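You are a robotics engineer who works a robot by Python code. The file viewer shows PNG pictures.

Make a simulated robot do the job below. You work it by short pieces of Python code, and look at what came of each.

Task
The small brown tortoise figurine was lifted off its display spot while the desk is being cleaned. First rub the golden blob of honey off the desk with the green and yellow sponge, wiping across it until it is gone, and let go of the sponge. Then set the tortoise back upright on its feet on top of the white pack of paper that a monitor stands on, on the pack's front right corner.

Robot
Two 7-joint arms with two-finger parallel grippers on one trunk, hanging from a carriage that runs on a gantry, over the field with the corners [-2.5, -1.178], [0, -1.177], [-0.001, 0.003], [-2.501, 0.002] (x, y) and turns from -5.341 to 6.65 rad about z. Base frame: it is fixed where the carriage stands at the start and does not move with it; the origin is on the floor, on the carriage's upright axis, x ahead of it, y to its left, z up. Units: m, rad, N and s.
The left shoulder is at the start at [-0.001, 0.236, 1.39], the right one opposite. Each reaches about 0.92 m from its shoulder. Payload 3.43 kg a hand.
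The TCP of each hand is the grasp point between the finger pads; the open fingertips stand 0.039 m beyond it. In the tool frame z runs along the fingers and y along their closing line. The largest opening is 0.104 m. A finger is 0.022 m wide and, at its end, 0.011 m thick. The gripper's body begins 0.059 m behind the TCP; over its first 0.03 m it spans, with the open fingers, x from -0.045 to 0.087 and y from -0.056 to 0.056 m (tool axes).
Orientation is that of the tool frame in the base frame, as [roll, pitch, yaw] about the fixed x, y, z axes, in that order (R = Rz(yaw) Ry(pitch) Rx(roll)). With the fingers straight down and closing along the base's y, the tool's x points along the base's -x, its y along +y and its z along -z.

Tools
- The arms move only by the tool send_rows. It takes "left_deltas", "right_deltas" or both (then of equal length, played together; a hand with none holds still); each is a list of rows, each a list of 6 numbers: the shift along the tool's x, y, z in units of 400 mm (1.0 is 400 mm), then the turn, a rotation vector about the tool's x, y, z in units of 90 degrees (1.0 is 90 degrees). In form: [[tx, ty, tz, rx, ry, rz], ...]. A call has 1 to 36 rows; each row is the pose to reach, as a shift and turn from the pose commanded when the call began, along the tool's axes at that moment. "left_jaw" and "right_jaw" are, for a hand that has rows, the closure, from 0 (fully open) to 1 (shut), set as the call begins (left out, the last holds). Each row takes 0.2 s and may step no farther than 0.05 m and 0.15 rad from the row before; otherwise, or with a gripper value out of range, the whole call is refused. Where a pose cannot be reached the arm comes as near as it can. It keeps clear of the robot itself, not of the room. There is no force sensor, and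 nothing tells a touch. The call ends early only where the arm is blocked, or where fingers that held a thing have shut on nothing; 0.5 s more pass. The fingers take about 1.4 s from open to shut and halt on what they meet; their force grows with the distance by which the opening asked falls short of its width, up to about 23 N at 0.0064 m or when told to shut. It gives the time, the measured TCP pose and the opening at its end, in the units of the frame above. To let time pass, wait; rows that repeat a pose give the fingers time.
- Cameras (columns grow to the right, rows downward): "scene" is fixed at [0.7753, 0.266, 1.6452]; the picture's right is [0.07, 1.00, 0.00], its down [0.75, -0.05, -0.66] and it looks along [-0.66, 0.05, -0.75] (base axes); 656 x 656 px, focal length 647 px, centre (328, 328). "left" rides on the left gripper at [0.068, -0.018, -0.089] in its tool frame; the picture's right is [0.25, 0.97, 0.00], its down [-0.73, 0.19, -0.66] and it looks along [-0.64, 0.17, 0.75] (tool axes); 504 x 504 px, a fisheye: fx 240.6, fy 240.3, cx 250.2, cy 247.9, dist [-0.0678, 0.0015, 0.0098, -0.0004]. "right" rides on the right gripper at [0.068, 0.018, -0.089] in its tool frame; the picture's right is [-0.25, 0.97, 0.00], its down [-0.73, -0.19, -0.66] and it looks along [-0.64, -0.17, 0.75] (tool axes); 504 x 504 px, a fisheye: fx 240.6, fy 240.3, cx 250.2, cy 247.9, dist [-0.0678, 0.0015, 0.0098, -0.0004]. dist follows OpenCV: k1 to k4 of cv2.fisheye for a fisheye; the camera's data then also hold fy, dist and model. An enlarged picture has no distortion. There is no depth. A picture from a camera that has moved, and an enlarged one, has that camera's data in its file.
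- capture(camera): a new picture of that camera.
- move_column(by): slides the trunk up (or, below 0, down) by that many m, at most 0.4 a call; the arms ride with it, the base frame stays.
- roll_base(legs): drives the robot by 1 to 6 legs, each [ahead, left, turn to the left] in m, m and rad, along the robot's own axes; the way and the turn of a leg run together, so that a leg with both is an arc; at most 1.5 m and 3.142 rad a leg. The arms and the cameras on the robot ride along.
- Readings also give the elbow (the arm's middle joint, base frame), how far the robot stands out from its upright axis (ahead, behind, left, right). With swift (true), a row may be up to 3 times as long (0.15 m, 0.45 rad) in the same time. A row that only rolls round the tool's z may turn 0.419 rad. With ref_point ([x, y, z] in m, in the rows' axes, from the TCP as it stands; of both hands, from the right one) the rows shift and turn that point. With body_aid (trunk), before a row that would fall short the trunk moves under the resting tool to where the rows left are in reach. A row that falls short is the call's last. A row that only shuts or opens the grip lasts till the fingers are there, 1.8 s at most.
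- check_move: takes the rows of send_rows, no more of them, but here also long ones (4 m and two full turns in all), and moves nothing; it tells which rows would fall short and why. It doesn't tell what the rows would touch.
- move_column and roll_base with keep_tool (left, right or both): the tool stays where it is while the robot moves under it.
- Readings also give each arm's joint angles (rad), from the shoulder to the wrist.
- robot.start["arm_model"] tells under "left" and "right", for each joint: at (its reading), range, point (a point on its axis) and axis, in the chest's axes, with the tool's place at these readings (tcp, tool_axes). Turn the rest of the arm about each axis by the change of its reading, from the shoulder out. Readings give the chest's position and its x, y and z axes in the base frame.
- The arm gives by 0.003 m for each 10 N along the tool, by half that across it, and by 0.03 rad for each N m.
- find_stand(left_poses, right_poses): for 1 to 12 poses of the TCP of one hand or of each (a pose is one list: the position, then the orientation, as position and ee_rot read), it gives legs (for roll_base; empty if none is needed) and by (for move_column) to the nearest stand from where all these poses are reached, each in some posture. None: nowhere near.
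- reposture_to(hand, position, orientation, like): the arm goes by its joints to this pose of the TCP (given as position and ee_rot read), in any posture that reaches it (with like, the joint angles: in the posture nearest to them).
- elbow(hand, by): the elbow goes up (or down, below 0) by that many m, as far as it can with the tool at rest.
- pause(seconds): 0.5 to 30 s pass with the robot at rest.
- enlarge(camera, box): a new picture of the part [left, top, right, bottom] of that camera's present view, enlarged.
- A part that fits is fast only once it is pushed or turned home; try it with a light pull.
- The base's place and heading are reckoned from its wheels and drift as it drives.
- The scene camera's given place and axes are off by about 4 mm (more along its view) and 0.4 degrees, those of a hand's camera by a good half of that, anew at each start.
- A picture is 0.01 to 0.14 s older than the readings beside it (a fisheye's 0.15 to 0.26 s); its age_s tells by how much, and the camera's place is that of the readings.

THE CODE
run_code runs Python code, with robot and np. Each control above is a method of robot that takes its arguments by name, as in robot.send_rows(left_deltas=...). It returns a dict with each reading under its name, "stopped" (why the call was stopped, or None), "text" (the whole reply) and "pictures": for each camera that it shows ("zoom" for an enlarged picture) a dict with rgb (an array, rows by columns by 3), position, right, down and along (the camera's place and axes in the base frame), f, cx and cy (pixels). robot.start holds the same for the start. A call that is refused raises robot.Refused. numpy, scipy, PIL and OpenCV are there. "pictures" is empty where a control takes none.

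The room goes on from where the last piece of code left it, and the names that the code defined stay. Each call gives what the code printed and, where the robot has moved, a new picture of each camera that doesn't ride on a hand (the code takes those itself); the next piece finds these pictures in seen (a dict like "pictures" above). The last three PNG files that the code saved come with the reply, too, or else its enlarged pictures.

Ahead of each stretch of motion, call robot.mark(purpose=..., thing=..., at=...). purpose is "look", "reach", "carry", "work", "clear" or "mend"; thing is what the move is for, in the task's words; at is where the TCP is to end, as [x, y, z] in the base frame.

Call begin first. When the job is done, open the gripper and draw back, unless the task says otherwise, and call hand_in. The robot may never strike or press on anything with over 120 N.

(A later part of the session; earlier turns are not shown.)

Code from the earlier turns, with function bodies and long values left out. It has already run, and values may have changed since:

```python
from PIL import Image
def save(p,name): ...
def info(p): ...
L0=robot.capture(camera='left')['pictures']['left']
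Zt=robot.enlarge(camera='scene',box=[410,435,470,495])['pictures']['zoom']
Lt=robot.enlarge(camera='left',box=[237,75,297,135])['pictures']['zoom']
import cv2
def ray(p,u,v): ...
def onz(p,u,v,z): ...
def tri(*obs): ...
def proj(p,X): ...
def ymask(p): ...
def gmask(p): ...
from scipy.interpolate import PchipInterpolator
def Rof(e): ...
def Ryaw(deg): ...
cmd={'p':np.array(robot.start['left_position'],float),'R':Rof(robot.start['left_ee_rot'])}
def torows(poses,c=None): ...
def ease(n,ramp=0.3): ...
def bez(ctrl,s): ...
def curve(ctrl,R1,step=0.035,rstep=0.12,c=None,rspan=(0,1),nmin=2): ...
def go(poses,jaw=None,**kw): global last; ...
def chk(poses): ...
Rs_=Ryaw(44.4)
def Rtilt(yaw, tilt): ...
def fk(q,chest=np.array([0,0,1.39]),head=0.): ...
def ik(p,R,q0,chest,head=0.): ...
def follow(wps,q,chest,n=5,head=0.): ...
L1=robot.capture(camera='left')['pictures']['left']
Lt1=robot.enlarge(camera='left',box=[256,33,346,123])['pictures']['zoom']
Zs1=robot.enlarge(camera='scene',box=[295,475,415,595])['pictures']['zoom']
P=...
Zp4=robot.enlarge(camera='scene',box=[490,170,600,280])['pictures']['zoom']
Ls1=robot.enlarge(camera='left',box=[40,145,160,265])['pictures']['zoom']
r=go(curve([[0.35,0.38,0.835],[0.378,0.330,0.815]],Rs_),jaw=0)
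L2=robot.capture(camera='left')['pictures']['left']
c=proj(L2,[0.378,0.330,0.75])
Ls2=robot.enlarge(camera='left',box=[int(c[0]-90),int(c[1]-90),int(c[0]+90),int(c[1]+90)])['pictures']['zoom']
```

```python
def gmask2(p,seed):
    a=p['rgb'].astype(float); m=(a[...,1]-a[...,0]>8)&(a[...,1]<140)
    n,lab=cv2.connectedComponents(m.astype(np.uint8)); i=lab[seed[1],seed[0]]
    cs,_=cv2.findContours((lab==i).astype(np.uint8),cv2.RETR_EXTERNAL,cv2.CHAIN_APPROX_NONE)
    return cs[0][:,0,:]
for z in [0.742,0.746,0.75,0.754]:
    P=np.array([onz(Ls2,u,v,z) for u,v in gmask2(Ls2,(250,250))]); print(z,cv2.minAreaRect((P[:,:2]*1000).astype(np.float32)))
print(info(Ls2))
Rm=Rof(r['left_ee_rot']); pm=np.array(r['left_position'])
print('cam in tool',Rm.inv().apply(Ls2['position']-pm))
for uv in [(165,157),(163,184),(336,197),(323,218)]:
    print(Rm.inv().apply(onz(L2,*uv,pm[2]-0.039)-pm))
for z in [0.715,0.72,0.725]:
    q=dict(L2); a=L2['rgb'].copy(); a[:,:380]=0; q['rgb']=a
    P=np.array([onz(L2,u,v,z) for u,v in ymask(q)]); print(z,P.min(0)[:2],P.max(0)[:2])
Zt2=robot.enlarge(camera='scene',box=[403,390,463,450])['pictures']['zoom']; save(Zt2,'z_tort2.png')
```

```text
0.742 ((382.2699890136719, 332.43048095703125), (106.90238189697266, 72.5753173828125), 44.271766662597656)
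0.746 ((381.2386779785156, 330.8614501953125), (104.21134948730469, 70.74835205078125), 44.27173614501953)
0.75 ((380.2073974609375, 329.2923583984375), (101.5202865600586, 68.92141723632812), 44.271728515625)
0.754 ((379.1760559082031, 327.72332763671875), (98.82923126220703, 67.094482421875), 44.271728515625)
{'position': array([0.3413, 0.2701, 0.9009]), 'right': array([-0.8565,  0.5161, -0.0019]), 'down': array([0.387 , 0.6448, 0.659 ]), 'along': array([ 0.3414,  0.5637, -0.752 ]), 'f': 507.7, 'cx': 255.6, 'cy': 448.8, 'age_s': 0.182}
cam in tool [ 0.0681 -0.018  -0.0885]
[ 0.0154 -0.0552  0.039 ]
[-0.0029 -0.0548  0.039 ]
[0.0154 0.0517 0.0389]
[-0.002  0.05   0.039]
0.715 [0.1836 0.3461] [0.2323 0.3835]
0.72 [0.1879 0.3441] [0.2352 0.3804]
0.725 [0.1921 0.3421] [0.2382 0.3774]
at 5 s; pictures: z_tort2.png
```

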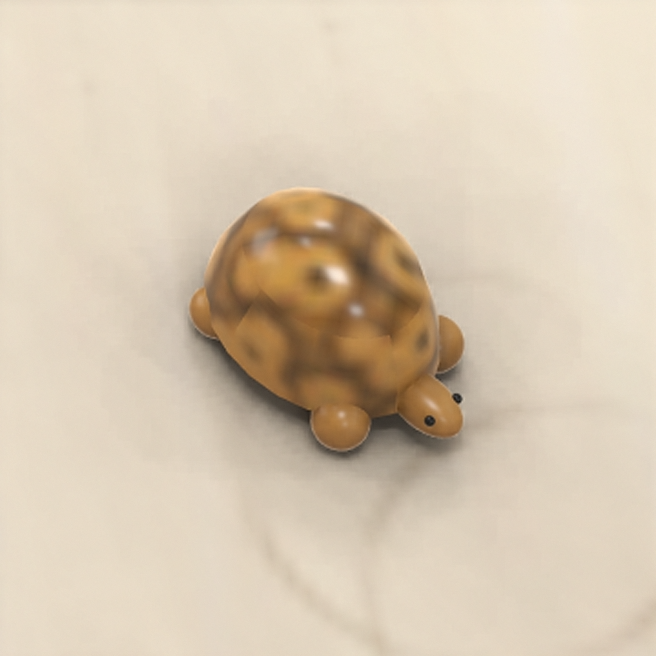

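```python
print('tortoise eyes now',onz(Zt2,429.5,421,0.7315),onz(Zt2,457,398,0.7315),'at L1',onz(Lt1,218.5,433,0.7315),onz(Lt1,241,424,0.7315))
r=go(curve([[0.379,0.330,0.7755]],Rs_,step=0.02))
r=go([(cmd['p'],cmd['R'])],jaw=1)
L3=robot.capture(camera='left')['pictures']['left']; save(L3,'L3.png')
z=robot.enlarge(camera='scene',box=[295,475,415,595])['pictures']['zoom']; save(z,'z.png')
z=robot.enlarge(camera='right',box=[380,20,480,120])['pictures']['zoom']; save(z,'r.png'); Rg=z
```

```text
tortoise eyes now [0.2017 0.4971 0.7315] [0.1979 0.502  0.7315] at L1 [0.243  0.4946 0.7315] [0.2395 0.4997 0.7315]
n 3 stopped None t 5.9 pos [0.3786, 0.3307, 0.7739] cmd [0.379  0.33   0.7755] rot [-3.141, 0.001, -2.371] rerr [ 0.0003 -0.0011 -0.0043] w 0.104 q [0.244, -0.086, 0.059, 1.888, 2.257, 2.363, 2.786] chest [-0.0006, 0.0006, 1.24]
n 1 stopped None t 9.6 pos [0.3789, 0.3306, 0.7743] cmd [0.379  0.33   0.7755] rot [-3.14, 0.002, -2.371] rerr [ 0.0003 -0.0025 -0.0043] w 0.0228 q [0.243, -0.086, 0.059, 1.888, 2.257, 2.365, 2.786] chest [-0.0006, 0.0006, 1.24]
at 10 s; pictures: scene, L3.png, z.png, r.png
```

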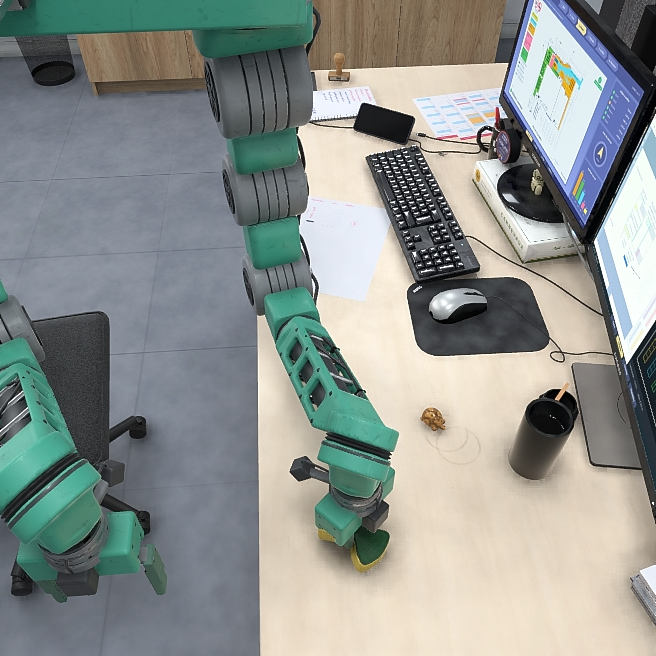

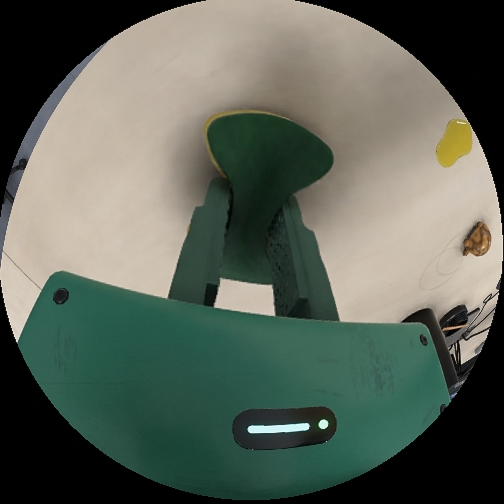

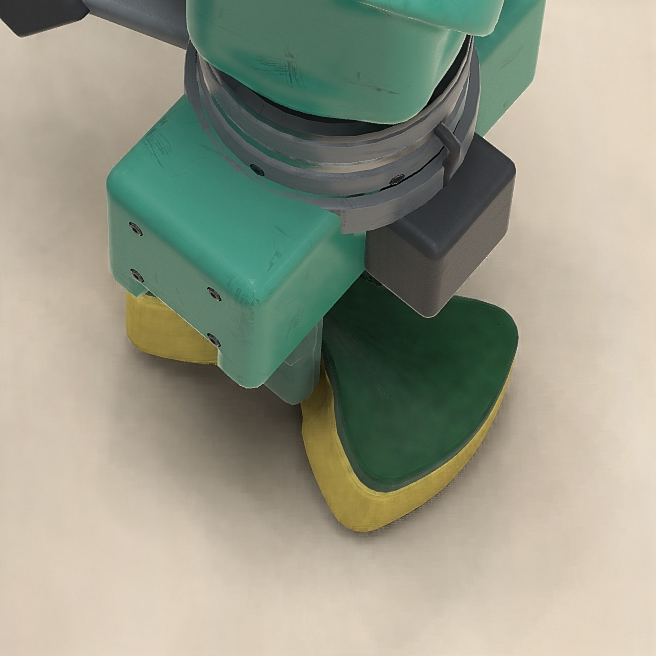

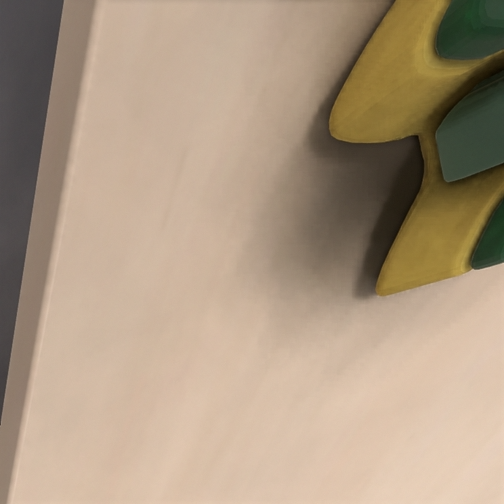

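```python
R1=robot.capture(camera='right')['pictures']['right']; save(R1,'R1.png')
c=proj(R1,[0.379,0.33,0.74]); print(c)
Rg=robot.enlarge(camera='right',box=[int(c[0]-40),int(c[1]-40),int(c[0]+40),int(c[1]+40)])['pictures']['zoom']; save(Rg,'r.png'); print(info(Rg))
def lookat(p,X,f,n=640):
    a=np.array(X)-p['position'];a/=np.linalg.norm(a); rr=np.cross(a,[0,0,1]);rr/=np.linalg.norm(rr);d=np.cross(a,rr)
    q=dict(position=p['position'],right=rr,down=d,along=a,f=f,cx=n/2,cy=n/2)
    K=lambda p:np.array([[p['f'],0,p['cx']],[0,p['f'],p['cy']],[0,0,1]])@np.array([p['right'],p['down'],p['along']])
    q['rgb']=cv2.warpPerspective(p['rgb'],K(q)@np.linalg.inv(K(p)),(n,n),flags=cv2.INTER_CUBIC); return q
V=lookat(Rg,[0.379,0.33,0.74],1800); save(V,'v.png')
```

```text
[455.959   62.5501]
{'position': array([0.4067, 0.0476, 0.9914]), 'right': array([0.2533, 0.9674, 0.0016]), 'down': array([ 0.7284, -0.1918,  0.6578]), 'along': array([ 0.6367, -0.1654, -0.7532]), 'f': 426.9, 'cx': -411.6, 'cy': 915.3, 'age_s': 0.223}
at 10 s; pictures: R1.png, r.png, v.png
```

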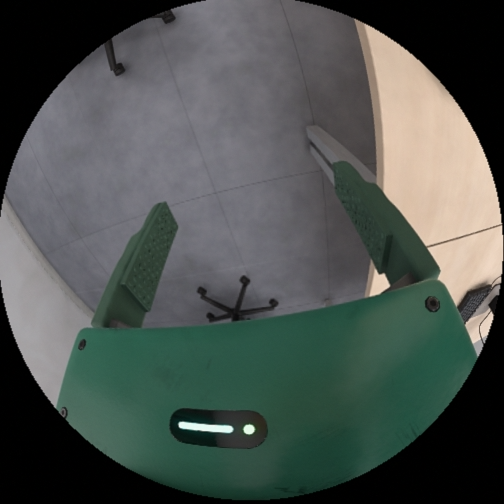

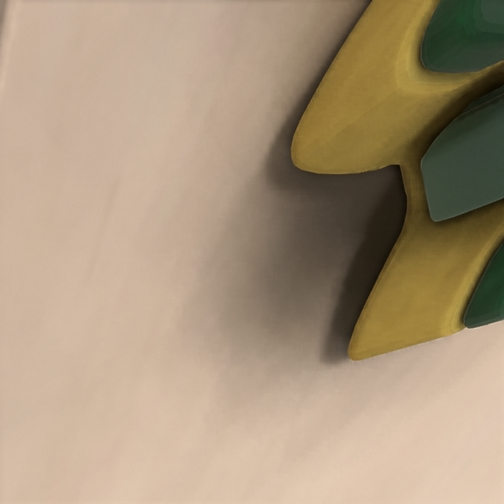

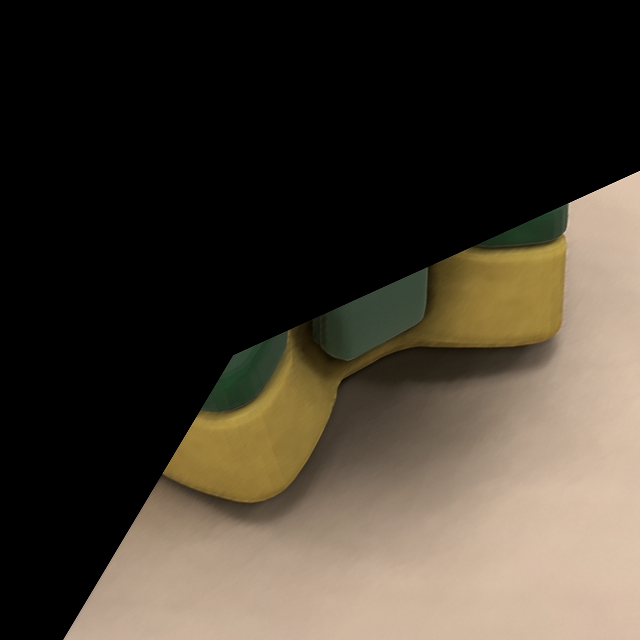

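```python
H=np.array([0.214,0.360]); u=np.array([np.cos(np.radians(44.4)),np.sin(np.radians(44.4))]); w=np.array([-u[1],u[0]])
def W(a,b,z): return np.r_[H+a*u+b*w,z]
def chain(segs,c=None):
    c=dict(c or cmd); out=[]
    for ctrl,R,kw in segs:
        ps=curve(ctrl,R,c=c,**kw); out+=ps; c={'p':ps[-1][0],'R':ps[-1][1]}
    return out
zw=0.7715
A=W(0.08,0,zw)
robot.mark(purpose='carry',thing='green and yellow sponge',at=list(map(float,A)))
r=go(curve([cmd['p']+[0,0,0.035],A+[0,0,0.039],A],Rs_,step=0.03))
robot.mark(purpose='work',thing='golden blob of honey',at=list(map(float,A)))
r=go(chain([([W(-0.05,0,zw)],Rs_,dict(step=0.027)),([A],Rs_,dict(step=0.027))]))
L4=robot.capture(camera='left')['pictures']['left']; save(L4,'L4.png')
```

```text
n 8 stopped None t 11.7 pos [0.2718, 0.4162, 0.7727] cmd [0.2712 0.416  0.7715] rot [-3.14, 0.004, -2.371] rerr [ 0.0017 -0.004  -0.0043] w 0.0223 q [0.588, -0.304, 0.082, 2.07, 2.279, 2.335, 2.461] chest [-0.0004, 0.0007, 1.2401]
n 14 stopped None t 15.1 pos [0.2686, 0.4159, 0.7724] cmd [0.2712 0.416  0.7715] rot [-3.141, 0.001, -2.371] rerr [ 0.0003 -0.0011 -0.0043] w 0.0223 q [0.588, -0.316, 0.101, 2.061, 2.274, 2.339, 2.459] chest [-0.0006, 0.0006, 1.24]
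at 16 s; pictures: scene, L4.png
```

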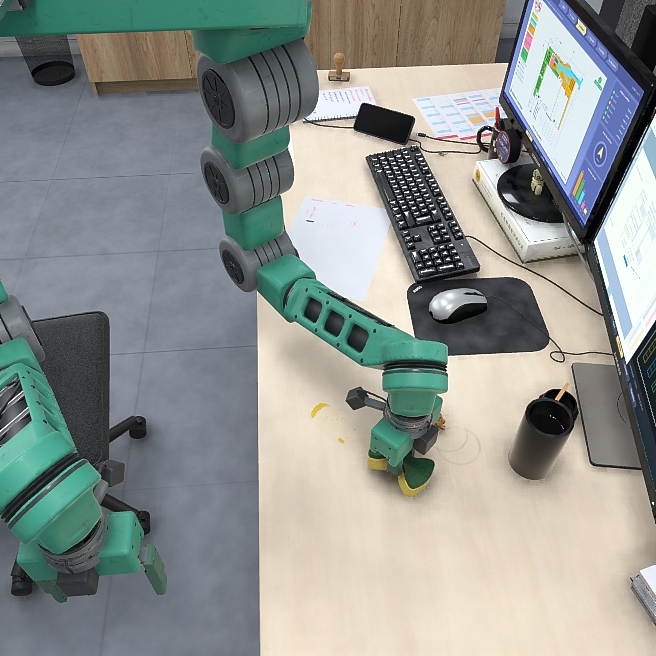

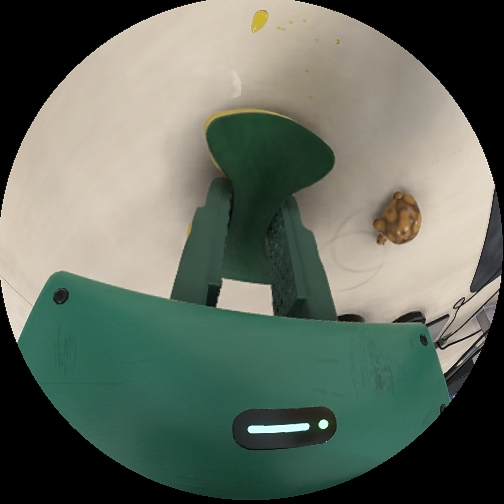

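```python
def residue(box=[285,375,415,505],name='z.png',thr=62):
    Z=robot.enlarge(camera='scene',box=box)['pictures']['zoom']; save(Z,name)
    a=cv2.GaussianBlur(Z['rgb'].astype(np.float32),(3,3),0); m=((a[...,0]+a[...,1])/2-a[...,2]>thr)&(a[...,0]>150)
    n,lab,st,c=cv2.connectedComponentsWithStats(m.astype(np.uint8))
    for i in range(1,n):
        if st[i,4]<3: continue
        vs,us=np.nonzero(lab==i); k=max(1,len(us)//100)
        P=np.array([onz(Z,a_,b_,0.724)[:2]-H for a_,b_ in zip(us[::k],vs[::k])])
        print('px',np.round(c[i]),'area',st[i,4],'a',np.round([(P@u).min(),(P@u).max()],3),'b',np.round([(P@w).min(),(P@w).max()],3))
    return Z
Z=residue(thr=52)
z=robot.enlarge(camera='left',box=[210,0,360,130])['pictures']['zoom']; save(z,'l.png')
for uv in [(260,20),(237,85),(338,41),(310,98)]:
    P=onz(L4,*uv,0.724)[:2]-H; print(uv,P@u,P@w)
```

```text
px [168. 171.] area 2659 a [-0.103 -0.087] b [-0.016  0.021]
px [211. 193.] area 19 a [-0.081 -0.079] b [0.005 0.007]
px [262. 199.] area 18 a [-0.066 -0.065] b [0.015 0.016]
px [210. 215.] area 27 a [-0.075 -0.073] b [-0.002  0.   ]
px [290. 219.] area 41 a [-0.054 -0.052] b [0.015 0.017]
px [263. 223.] area 44 a [-0.06  -0.058] b [0.008 0.01 ]
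px [201. 225.] area 27 a [-0.075 -0.073] b [-0.007 -0.005]
px [301. 228.] area 19 a [-0.049 -0.047] b [0.015 0.016]
px [235. 230.] area 21 a [-0.065 -0.063] b [-0.     0.001]
px [282. 231.] area 24 a [-0.053 -0.051] b [0.01  0.011]
px [309. 278.] area 25 a [-0.034 -0.032] b [0.001 0.003]
px [306. 298.] area 26 a [-0.03  -0.028] b [-0.005 -0.003]
px [314. 314.] area 40 a [-0.024 -0.022] b [-0.008 -0.006]
px [283. 332.] area 571 a [-0.032 -0.019] b [-0.022 -0.016]
px [449. 448.] area 3440 a [0.024 0.055] b [-0.025 -0.007]
px [612. 572.] area 4085 a [0.09  0.122] b [-0.026 -0.004]
(260, 20) -0.03126409722899275 -0.02329485668037472
(237, 85) 0.013695672387439187 -0.024565957387661277
(338, 41) -0.03431538482209978 0.02096808384444336
(310, 98) 0.009421114610337495 0.016403923454356543
at 16 s; pictures: z.png, l.png
```

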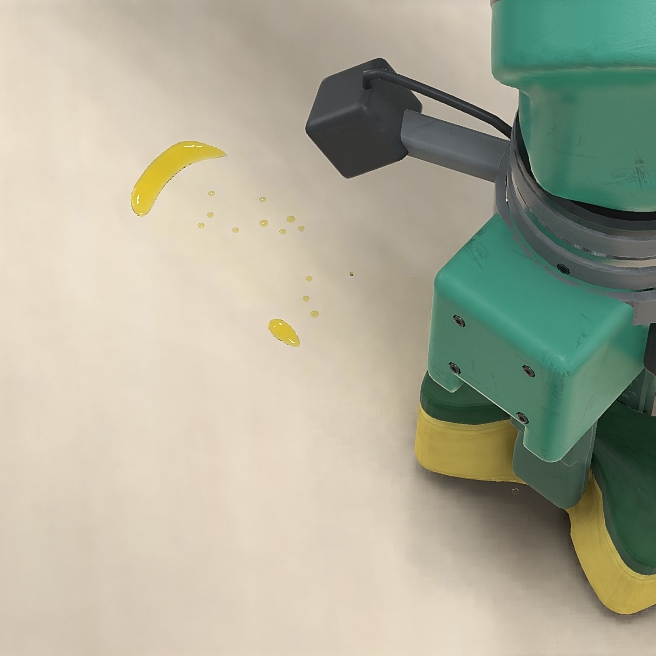

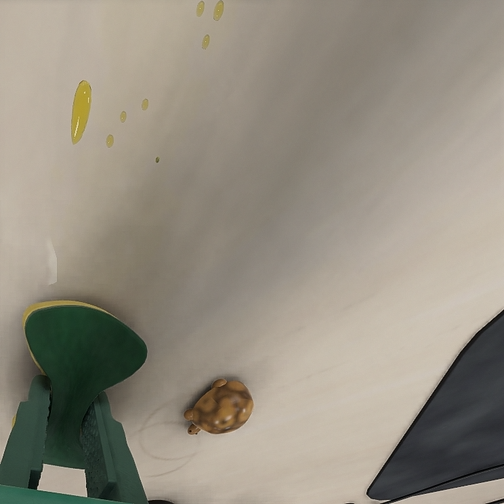

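```python
z=robot.enlarge(camera='scene',box=[355,415,465,525])['pictures']['zoom']; save(z,'z.png')
zw=0.7700
ps=chain([([W(0.06,-0.014,zw),W(0.03,-0.014,zw),W(-0.025,-0.014,zw)],Rs_,dict(step=0.022)),([W(-0.03,-0.01,zw+0.025),W(-0.12,0.002,zw+0.025),W(-0.12,0.002,zw)],Rs_,dict(step=0.03)),([W(0.07,0.004,zw)],Rs_,dict(step=0.018))])
print(len(ps)); print(robot.check_move(left_deltas=torows(ps))['text'])
```

```text
29
every row is in reach
at 16 s; pictures: scene, z.png
```

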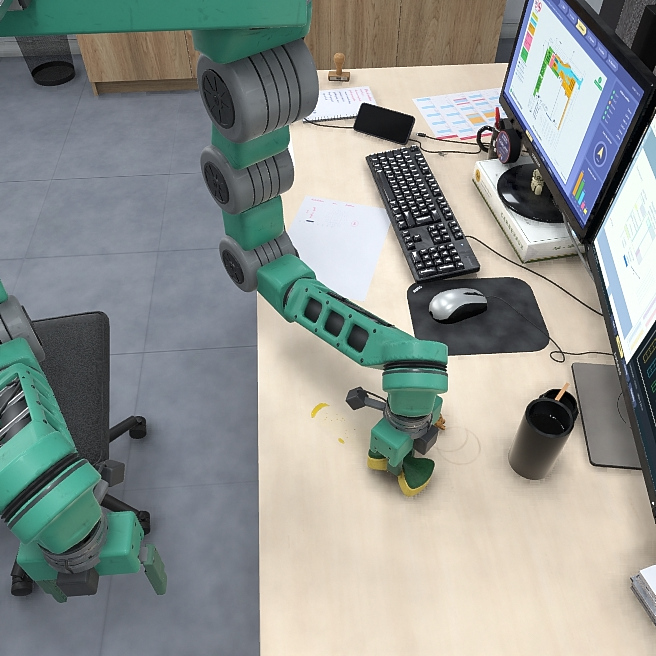

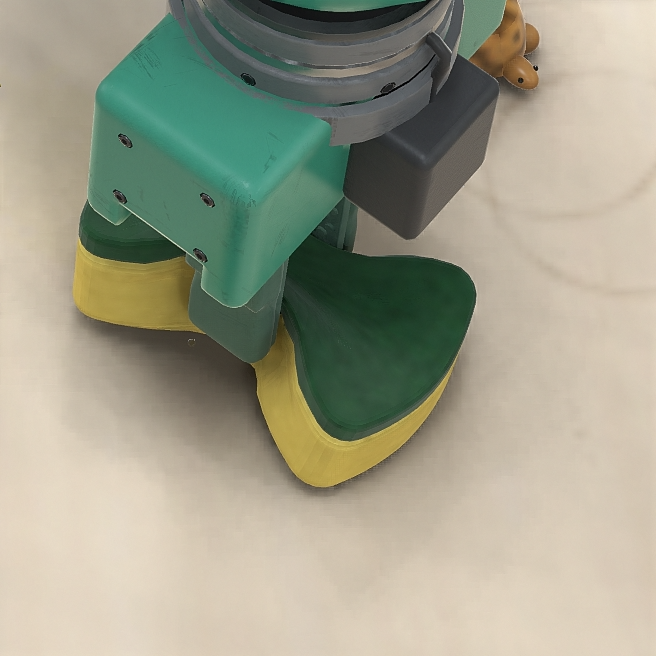

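```python
robot.mark(purpose='work',thing='golden blob of honey',at=list(map(float,ps[-1][0])))
r=go(ps)
Z=residue(box=[270,360,450,520],thr=52)
L5=robot.capture(camera='left')['pictures']['left']; save(L5,'L5.png')
```

```text
n 29 stopped None t 21.6 pos [0.2598, 0.4123, 0.7701] cmd [0.2612 0.4118 0.77  ] rot [-3.14, 0.001, -2.371] rerr [-0.0004 -0.0018 -0.0043] w 0.0223 q [0.593, -0.354, 0.117, 2.073, 2.292, 2.316, 2.468] chest [-0.0006, 0.0005, 1.24]
px [196. 208.] area 9 a [-0.093 -0.091] b [0.011 0.013]
px [616. 248.] area 405 a [0.06  0.077] b [0.114 0.136]
px [235. 233.] area 11 a [-0.07  -0.068] b [0.013 0.014]
px [246. 243.] area 11 a [-0.062 -0.061] b [0.012 0.014]
px [237. 244.] area 11 a [-0.065 -0.064] b [0.009 0.01 ]
px [182. 248.] area 12 a [-0.083 -0.081] b [-0.01  -0.009]
px [208. 250.] area 14 a [-0.073 -0.071] b [-0.003 -0.001]
px [261. 249.] area 7 a [-0.055 -0.054] b [0.014 0.015]
px [283. 254.] area 7 a [-0.046 -0.044] b [0.019 0.02 ]
px [631. 254.] area 3 a [0.076 0.076] b [0.126 0.127]
px [634. 256.] area 10 a [0.077 0.079] b [0.126 0.127]
px [246. 259.] area 13 a [-0.057 -0.055] b [0.005 0.007]
px [281. 259.] area 4 a [-0.044 -0.043] b [0.017 0.017]
px [298. 266.] area 18 a [-0.036 -0.034] b [0.018 0.02 ]
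px [179. 279.] area 194 a [-0.077 -0.067] b [-0.026 -0.018]
px [632. 281.] area 93 a [0.082 0.088] b [0.112 0.117]
px [244. 278.] area 13 a [-0.05  -0.049] b [-0.003 -0.002]
px [330. 278.] area 4 a [-0.021 -0.02 ] b [0.024 0.024]
px [205. 281.] area 15 a [-0.063 -0.061] b [-0.016 -0.014]
px [228. 285.] area 11 a [-0.054 -0.052] b [-0.011 -0.009]
px [235. 307.] area 77 a [-0.045 -0.04 ] b [-0.019 -0.015]
px [338. 306.] area 11 a [-0.008 -0.007] b [0.014 0.016]
px [264. 308.] area 12 a [-0.033 -0.031] b [-0.009 -0.008]
px [285. 332.] area 3 a [-0.017 -0.017] b [-0.012 -0.011]
px [306. 337.] area 3 a [-0.009 -0.008] b [-0.008 -0.007]
px [309. 358.] area 10 a [-0.001  0.   ] b [-0.016 -0.014]
px [365. 398.] area 1453 a [0.015 0.045] b [-0.022 -0.007]
px [336. 374.] area 8 a [0.014 0.015] b [-0.014 -0.012]
px [337. 388.] area 6 a [0.018 0.019] b [-0.019 -0.018]
px [502. 488.] area 2735 a [0.082 0.117] b [-0.023  0.03 ]
at 23 s; pictures: scene, z.png, L5.png
```

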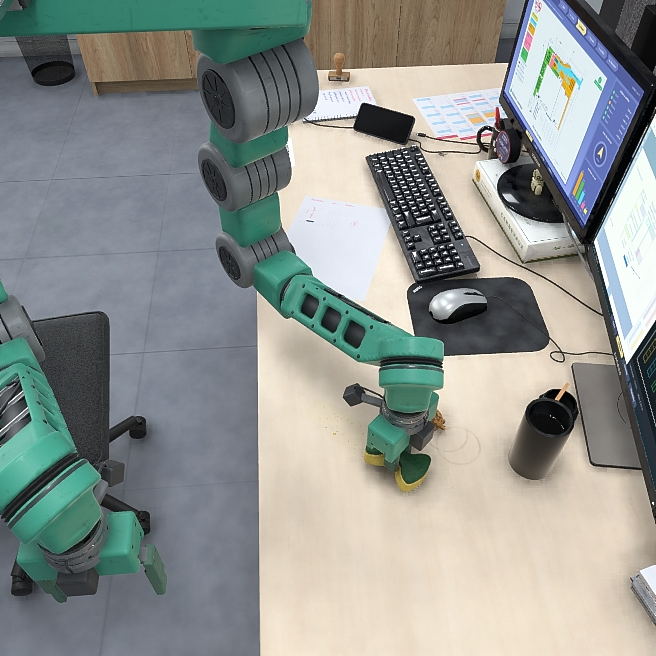

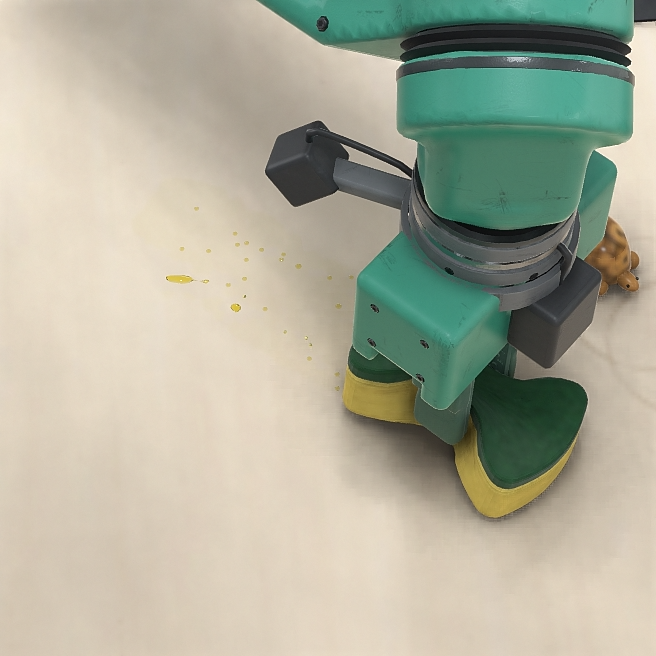

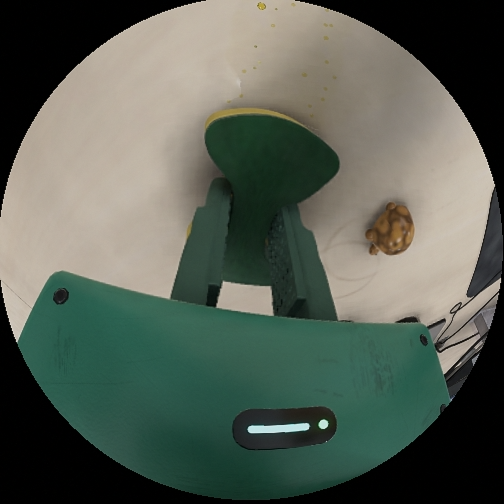

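```python
from scipy.interpolate import CubicSpline
def spline(pts,R,step=0.02,ramp=0.12):
    P=np.array([cmd['p']]+list(pts)); d=np.r_[0,np.cumsum(np.linalg.norm(np.diff(P,axis=0),axis=1))]
    cs=PchipInterpolator(d,P); n=int(np.ceil(d[-1]/step/(1-ramp)))
    return [(cs(e*d[-1]),R) for e in ease(n,ramp)]
zw=0.7695
ps=spline([W(0.03,0.014,zw),W(-0.07,0.012,zw),W(-0.105,-0.004,zw),W(-0.08,-0.020,zw),W(0.02,-0.016,zw),W(0.08,-0.008,zw)],Rs_,step=0.018)
print(len(ps),robot.check_move(left_deltas=torows(ps))['text'])
robot.mark(purpose='work',thing='golden blob of honey',at=list(map(float,ps[-1][0])))
r=go(ps)
Z=residue(box=[270,360,450,520],thr=50)
L6=robot.capture(camera='left')['pictures']['left']; save(L6,'L6.png')
```

```text
24 every row is in reach
n 24 stopped None t 28.1 pos [0.2742, 0.4122, 0.7698] cmd [0.2768 0.4103 0.7695] rot [-3.14, 0.001, -2.371] rerr [-0.0004 -0.0018 -0.0043] w 0.0223 q [0.567, -0.335, 0.145, 2.026, 2.288, 2.321, 2.491] chest [-0.0006, 0.0006, 1.24]
px [165. 208.] area 9 a [-0.104 -0.102] b [0.002 0.003]
px [184. 212.] area 11 a [-0.096 -0.094] b [0.006 0.007]
px [194. 213.] area 10 a [-0.092 -0.09 ] b [0.009 0.01 ]
px [232. 220.] area 6 a [-0.075 -0.074] b [0.017 0.019]
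px [620. 252.] area 354 a [0.062 0.078] b [0.114 0.136]
px [291. 243.] area 7 a [-0.046 -0.045] b [0.026 0.027]
px [303. 244.] area 6 a [-0.042 -0.041] b [0.029 0.03 ]
px [632. 281.] area 98 a [0.082 0.088] b [0.112 0.117]
px [356. 278.] area 4 a [-0.012 -0.011] b [0.031 0.032]
px [348. 281.] area 5 a [-0.013 -0.012] b [0.028 0.029]
px [598. 284.] area 26 a [0.072 0.076] b [0.102 0.104]
px [229. 341.] area 12 a [-0.034 -0.032] b [-0.033 -0.031]
px [212. 343.] area 11 a [-0.039 -0.037] b [-0.039 -0.037]
px [250. 368.] area 25 a [-0.018 -0.016] b [-0.038 -0.035]
px [265. 374.] area 13 a [-0.01  -0.009] b [-0.035 -0.033]
px [273. 375.] area 27 a [-0.008 -0.005] b [-0.033 -0.031]
px [303. 379.] area 12 a [0.004 0.005] b [-0.026 -0.024]
px [367. 425.] area 1590 a [0.025 0.054] b [-0.033 -0.014]
px [504. 517.] area 2722 a [0.092 0.126] b [-0.033  0.019]
at 29 s; pictures: scene, z.png, L6.png
```

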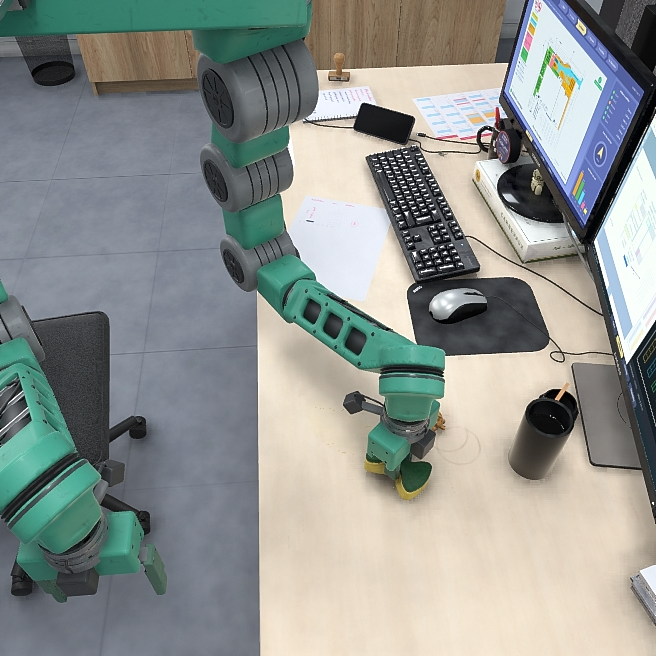

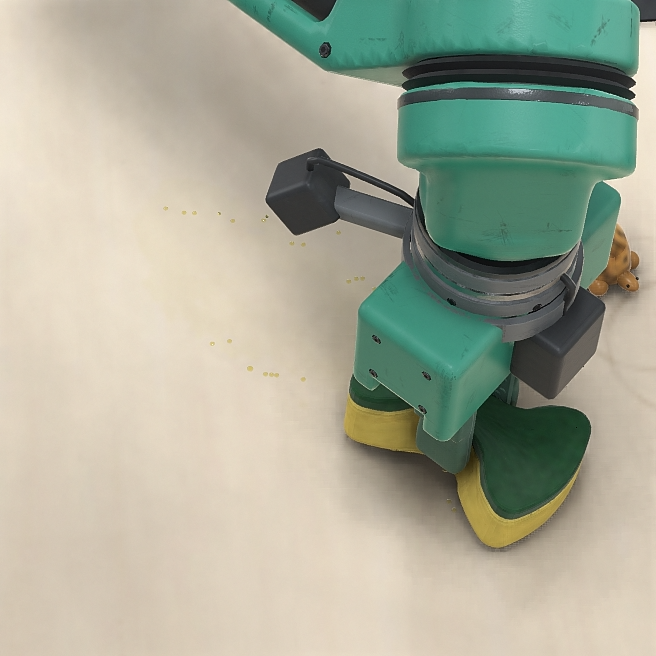

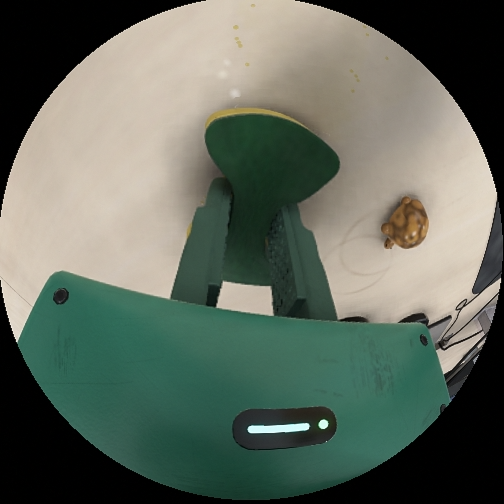

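```python
def enh(Z,name,lo_=-0.01,hi_=0.06):
    a=cv2.GaussianBlur(Z['rgb'].astype(np.float32),(0,0),1.2); y=(a[...,1]-a[...,2])/(a[...,1]+1); y=y-np.median(y)
    Image.fromarray((np.clip((y-lo_)/(hi_-lo_),0,1)*255).astype(np.uint8)).save(name)
Z=robot.enlarge(camera='scene',box=[290,385,410,505])['pictures']['zoom']; save(Z,'z.png'); enh(Z,'e.png')
enh(L6,'el.png')
for uv in [(353,91),(355,76),(387,59),(366,35),(247,65),(236,27)]:
    P=onz(L6,*uv,0.724)[:2]-H; print(uv,round(P@u,3),round(P@w,3))
```

```text
(353, 91) -0.005 0.033
(355, 76) -0.015 0.031
(387, 59) -0.038 0.047
(366, 35) -0.047 0.029
(247, 65) 0.001 -0.028
(236, 27) -0.022 -0.039
at 30 s; pictures: z.png, e.png, el.png
```

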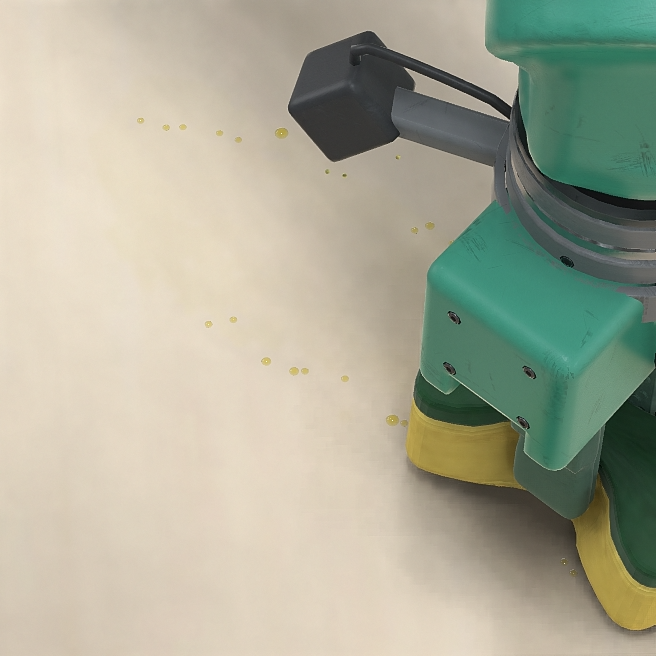

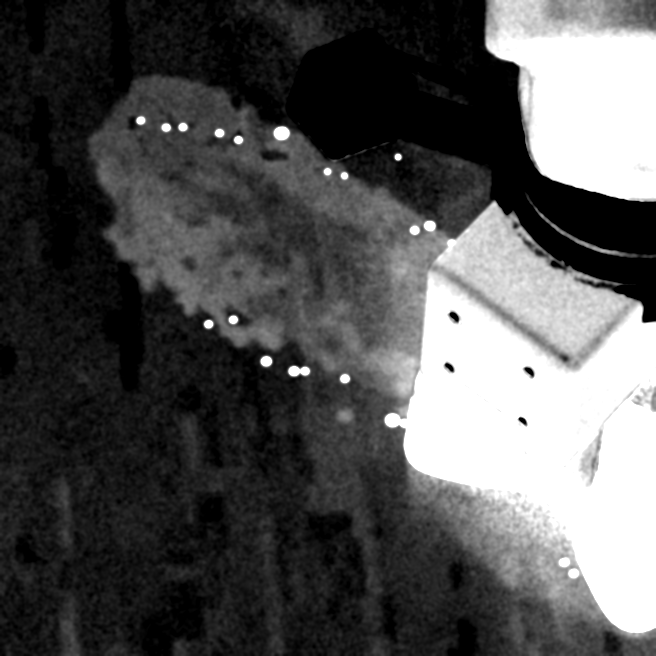

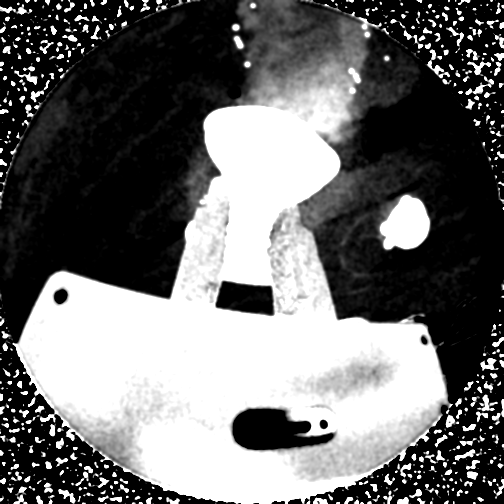

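```python
zw=0.7685
pts=[(0.07,-0.03),(-0.04,-0.035),(-0.095,-0.018),(-0.11,0.003),(-0.07,0.024),(-0.03,0.036),(0.02,0.028),(0.035,0.005),(0.0,-0.014),(-0.085,-0.014),(-0.10,0),(-0.085,0.012),(0.0,0.012),(0.09,0.0)]
ps=spline([W(a,b,zw) for a,b in pts],Rs_,step=0.0225,ramp=0.06)
print(len(ps),robot.check_move(left_deltas=torows(ps))['text'])
robot.mark(purpose='work',thing='golden blob of honey',at=list(map(float,ps[-1][0])))
r=go(ps)
Zprev=Z
Z=residue(box=[290,385,410,505],thr=50); enh(Z,'e.png')
L7=robot.capture(camera='left')['pictures']['left']; save(L7,'L7.png')
```

```text
35 every row is in reach
n 35 stopped None t 37.6 pos [0.2783, 0.4222, 0.7683] cmd [0.2783 0.423  0.7685] rot [-3.141, 0.001, -2.371] rerr [ 0.0003 -0.0011 -0.0043] w 0.0225 q [0.586, -0.326, 0.178, 1.981, 2.292, 2.314, 2.475] chest [-0.0007, 0.0006, 1.24]
px [451. 218.] area 16 a [-0.008 -0.006] b [0.039 0.04 ]
px [224. 352.] area 33 a [-0.029 -0.027] b [-0.043 -0.041]
px [233. 354.] area 34 a [-0.026 -0.025] b [-0.042 -0.04 ]
px [474. 455.] area 3274 a [0.034 0.062] b [-0.027 -0.012]
px [494. 439.] area 11 a [0.05  0.051] b [-0.012 -0.011]
px [506. 440.] area 22 a [0.052 0.055] b [-0.011 -0.009]
px [642. 583.] area 1792 a [0.103 0.122] b [-0.029 -0.008]
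px [541. 634.] area 34 a [0.098 0.1  ] b [-0.052 -0.05 ]
at 38 s; pictures: scene, z.png, e.png, L7.png
```

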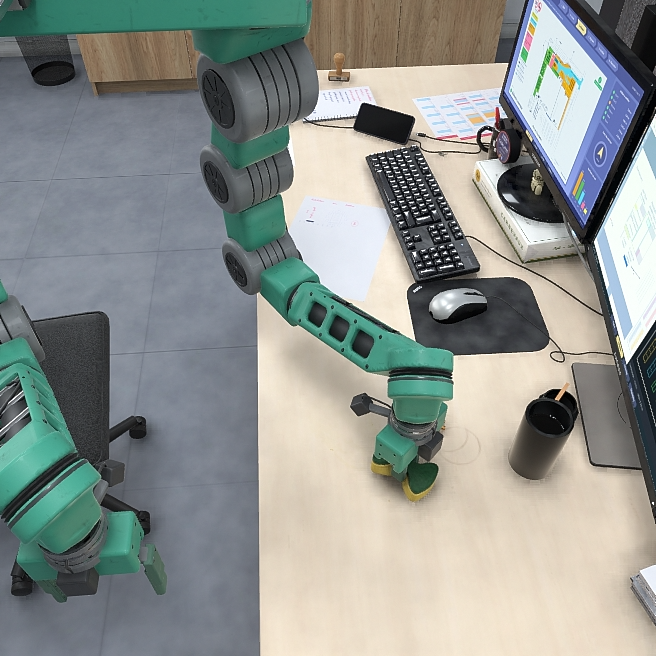

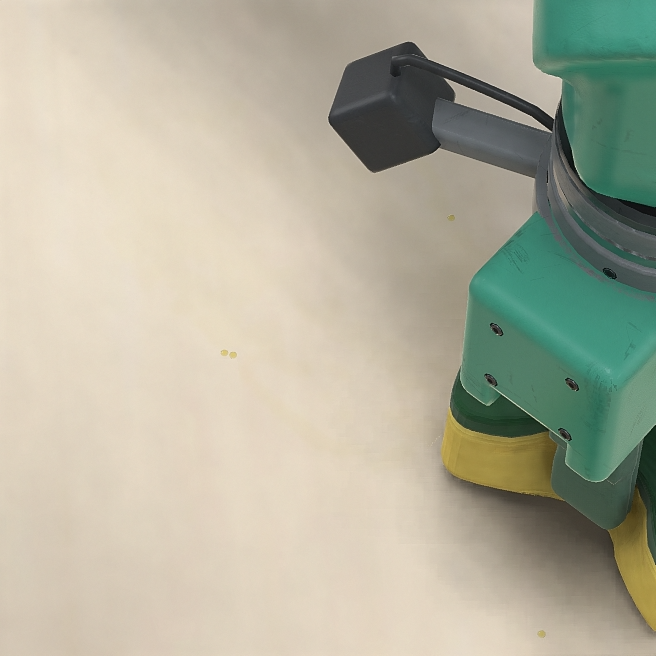

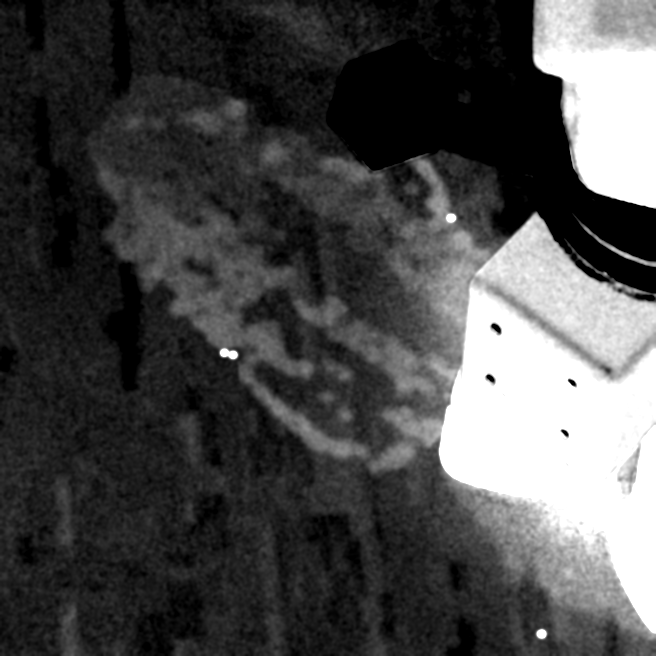

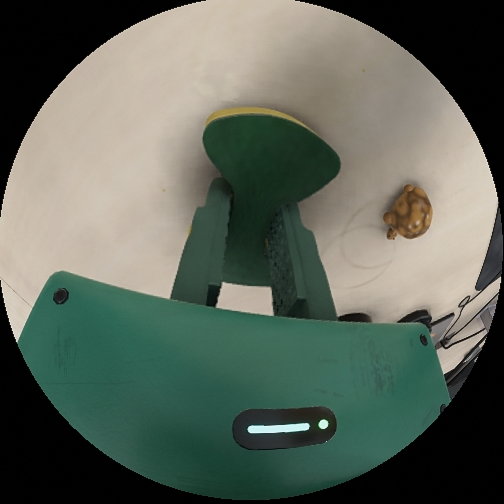

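```python
pts=[(0.045,0.033),(-0.02,0.04),(-0.08,0.022),(-0.10,-0.005),(-0.08,-0.024),(0.015,-0.016),(0.03,-0.03),(0.015,-0.040),(-0.055,-0.040),(-0.068,-0.035),(-0.05,-0.034),(0.02,-0.044),(0.06,-0.051),(0.135,-0.052)]
ps=spline([W(a,b,zw) for a,b in pts],Rs_,step=0.021,ramp=0.06)
print(len(ps),robot.check_move(left_deltas=torows(ps))['text'])
robot.mark(purpose='work',thing='golden blob of honey',at=list(map(float,ps[-1][0])))
r=go(ps)
Z=residue(box=[285,380,435,530],thr=50); enh(Z,'e.png')
L8=robot.capture(camera='left')['pictures']['left']; save(L8,'L8.png')
```

```text
34 every row is in reach
n 34 stopped None t 45.1 pos [0.3457, 0.4201, 0.7687] cmd [0.3468 0.4173 0.7685] rot [-3.141, -0.002, -2.369] rerr [-0.0018  0.001  -0.0023] w 0.0219 q [0.49, -0.157, 0.206, 1.787, 2.285, 2.328, 2.566] chest [-0.0005, 0.0006, 1.24]
px [280. 124.] area 4 a [-0.058 -0.058] b [0.038 0.039]
px [422. 568.] area 1994 a [0.085 0.112] b [-0.078 -0.062]
px [568. 649.] area 36 a [0.153 0.157] b [-0.063 -0.058]
at 45 s; pictures: scene, z.png, e.png, L8.png
```

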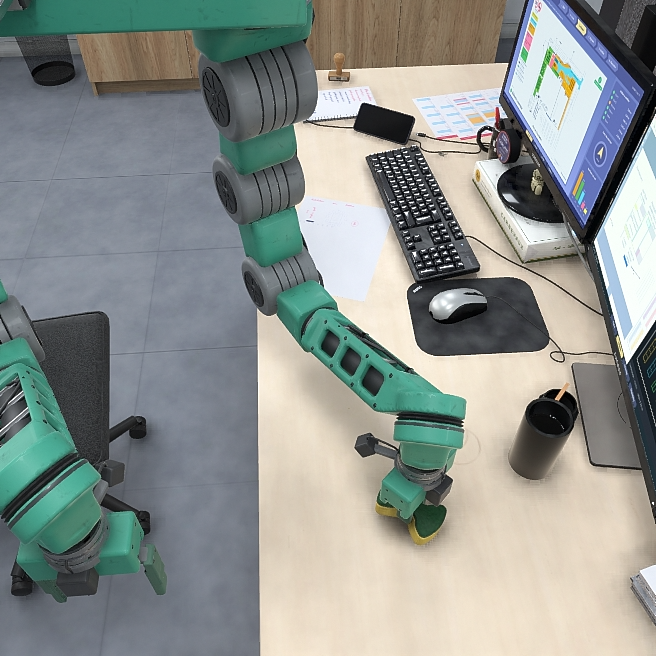

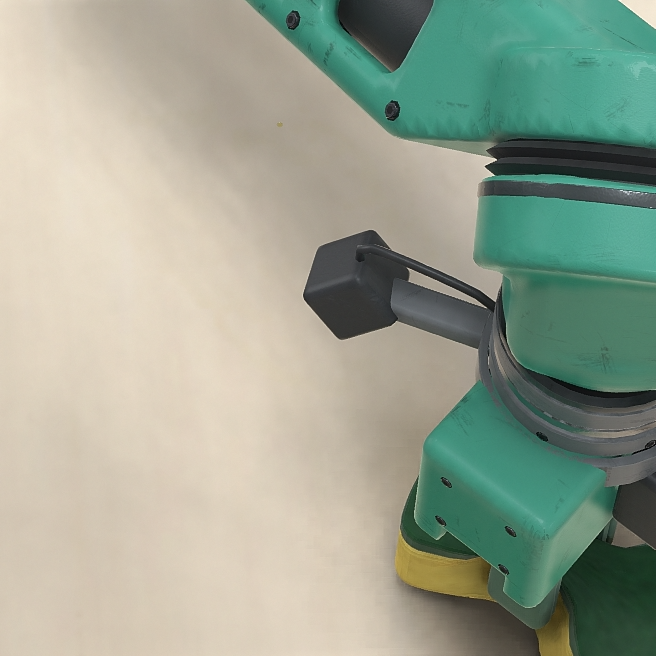

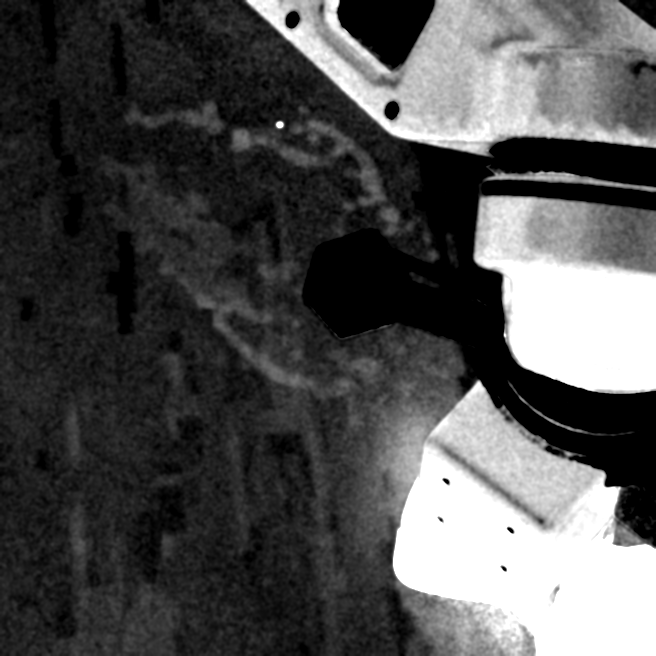

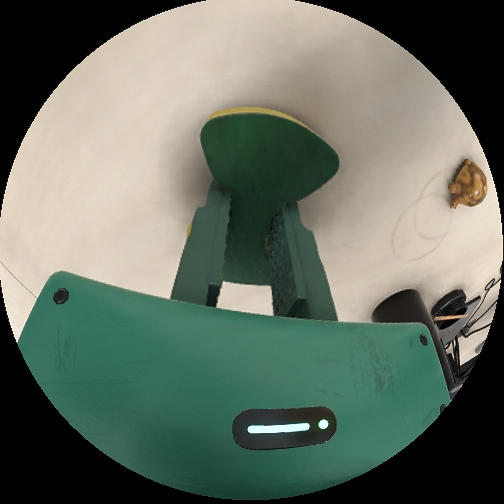

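```python
pts=[(0.07,-0.005),(0.01,0.033),(-0.075,0.042),(-0.09,0.037),(-0.075,0.032),(0.0,0.026),(0.10,-0.04)]
ps=spline([W(a,b,zw) for a,b in pts],Rs_,step=0.021,ramp=0.08)
print(len(ps),robot.check_move(left_deltas=torows(ps))['text'])
robot.mark(purpose='work',thing='golden blob of honey',at=list(map(float,ps[-1][0])))
r=go(ps)
Z=residue(box=[285,370,425,510],thr=48); enh(Z,'e.png')
L9=robot.capture(camera='left')['pictures']['left']; save(L9,'L9.png')
```

```text
24 every row is in reach
n 24 stopped None t 50.3 pos [0.312, 0.4029, 0.7686] cmd [0.3134 0.4014 0.7685] rot [3.141, -0.004, -2.369] rerr [-0.0024  0.0033 -0.0023] w 0.0219 q [0.489, -0.288, 0.227, 1.895, 2.283, 2.328, 2.566] chest [-0.0007, 0.0007, 1.24]
px [382. 561.] area 1994 a [0.047 0.073] b [-0.067 -0.053]
px [534. 648.] area 166 a [0.115 0.121] b [-0.054 -0.046]
px [648. 647.] area 174 a [0.144 0.147] b [-0.031 -0.02 ]
at 50 s; pictures: scene, z.png, e.png, L9.png
```

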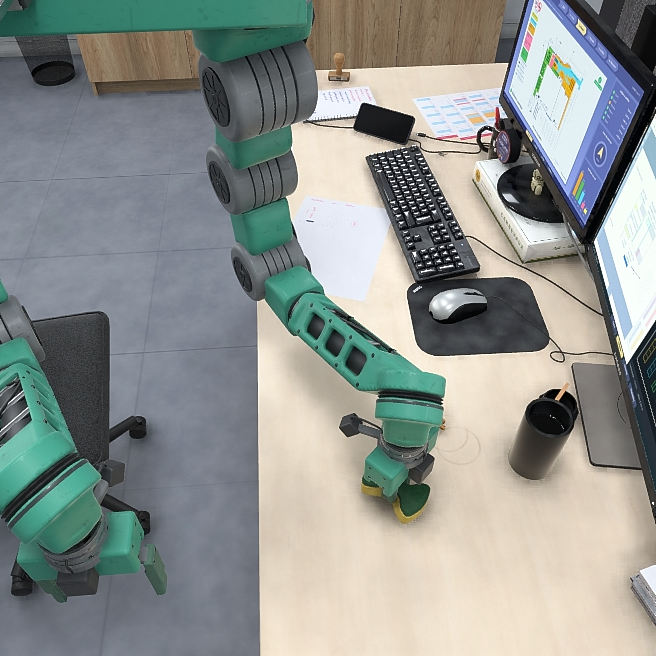

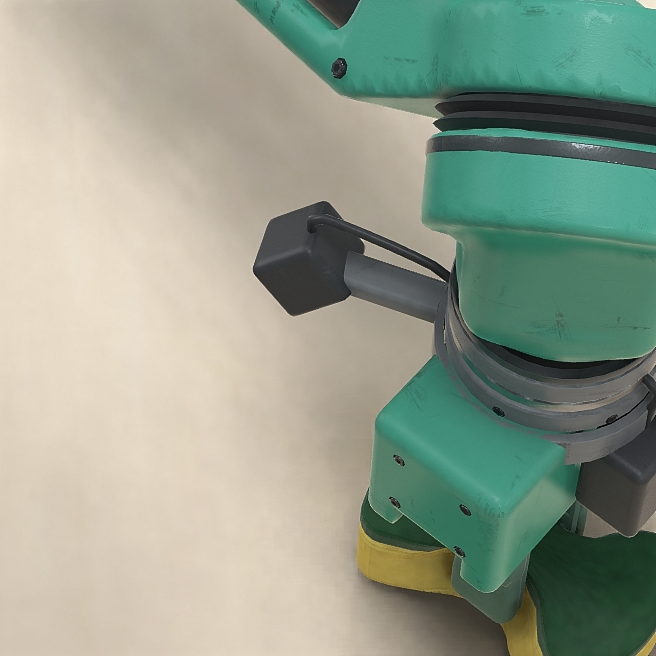

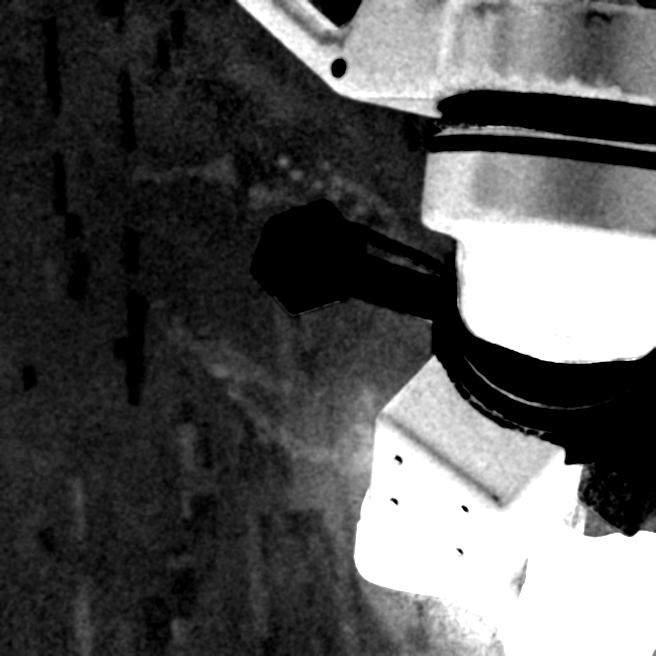

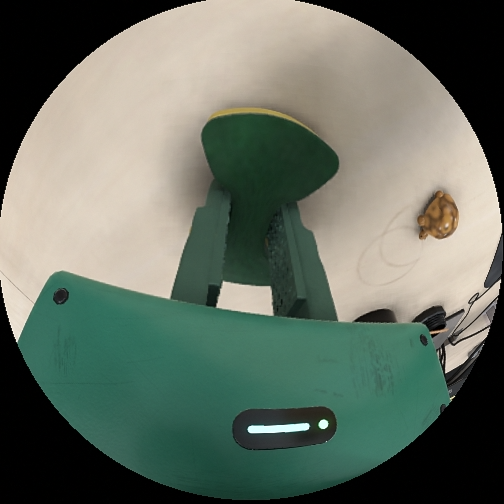

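```python
home=np.array([0.379,0.330,0.773])
robot.mark(purpose='carry',thing='green and yellow sponge',at=list(map(float,home)))
r=go(curve([cmd['p']+[0,0,0.035],home+[0,0,0.032],home],Rs_,step=0.025))
L10=robot.capture(camera='left')['pictures']['left']; save(L10,'L10.png')
z=robot.enlarge(camera='left',box=[330,90,490,250])['pictures']['zoom']; save(z,'l.png')
z=robot.enlarge(camera='scene',box=[330,390,490,570])['pictures']['zoom']; save(z,'z.png')
```

```text
n 7 stopped None t 52.1 pos [0.3803, 0.3308, 0.7733] cmd [0.379 0.33  0.773] rot [-3.141, -0.002, -2.369] rerr [-0.0018  0.001  -0.0023] w 0.0219 q [0.246, -0.159, 0.211, 1.796, 2.272, 2.346, 2.798] chest [-0.0006, 0.0007, 1.2401]
at 52 s; pictures: scene, L10.png, l.png, z.png
```

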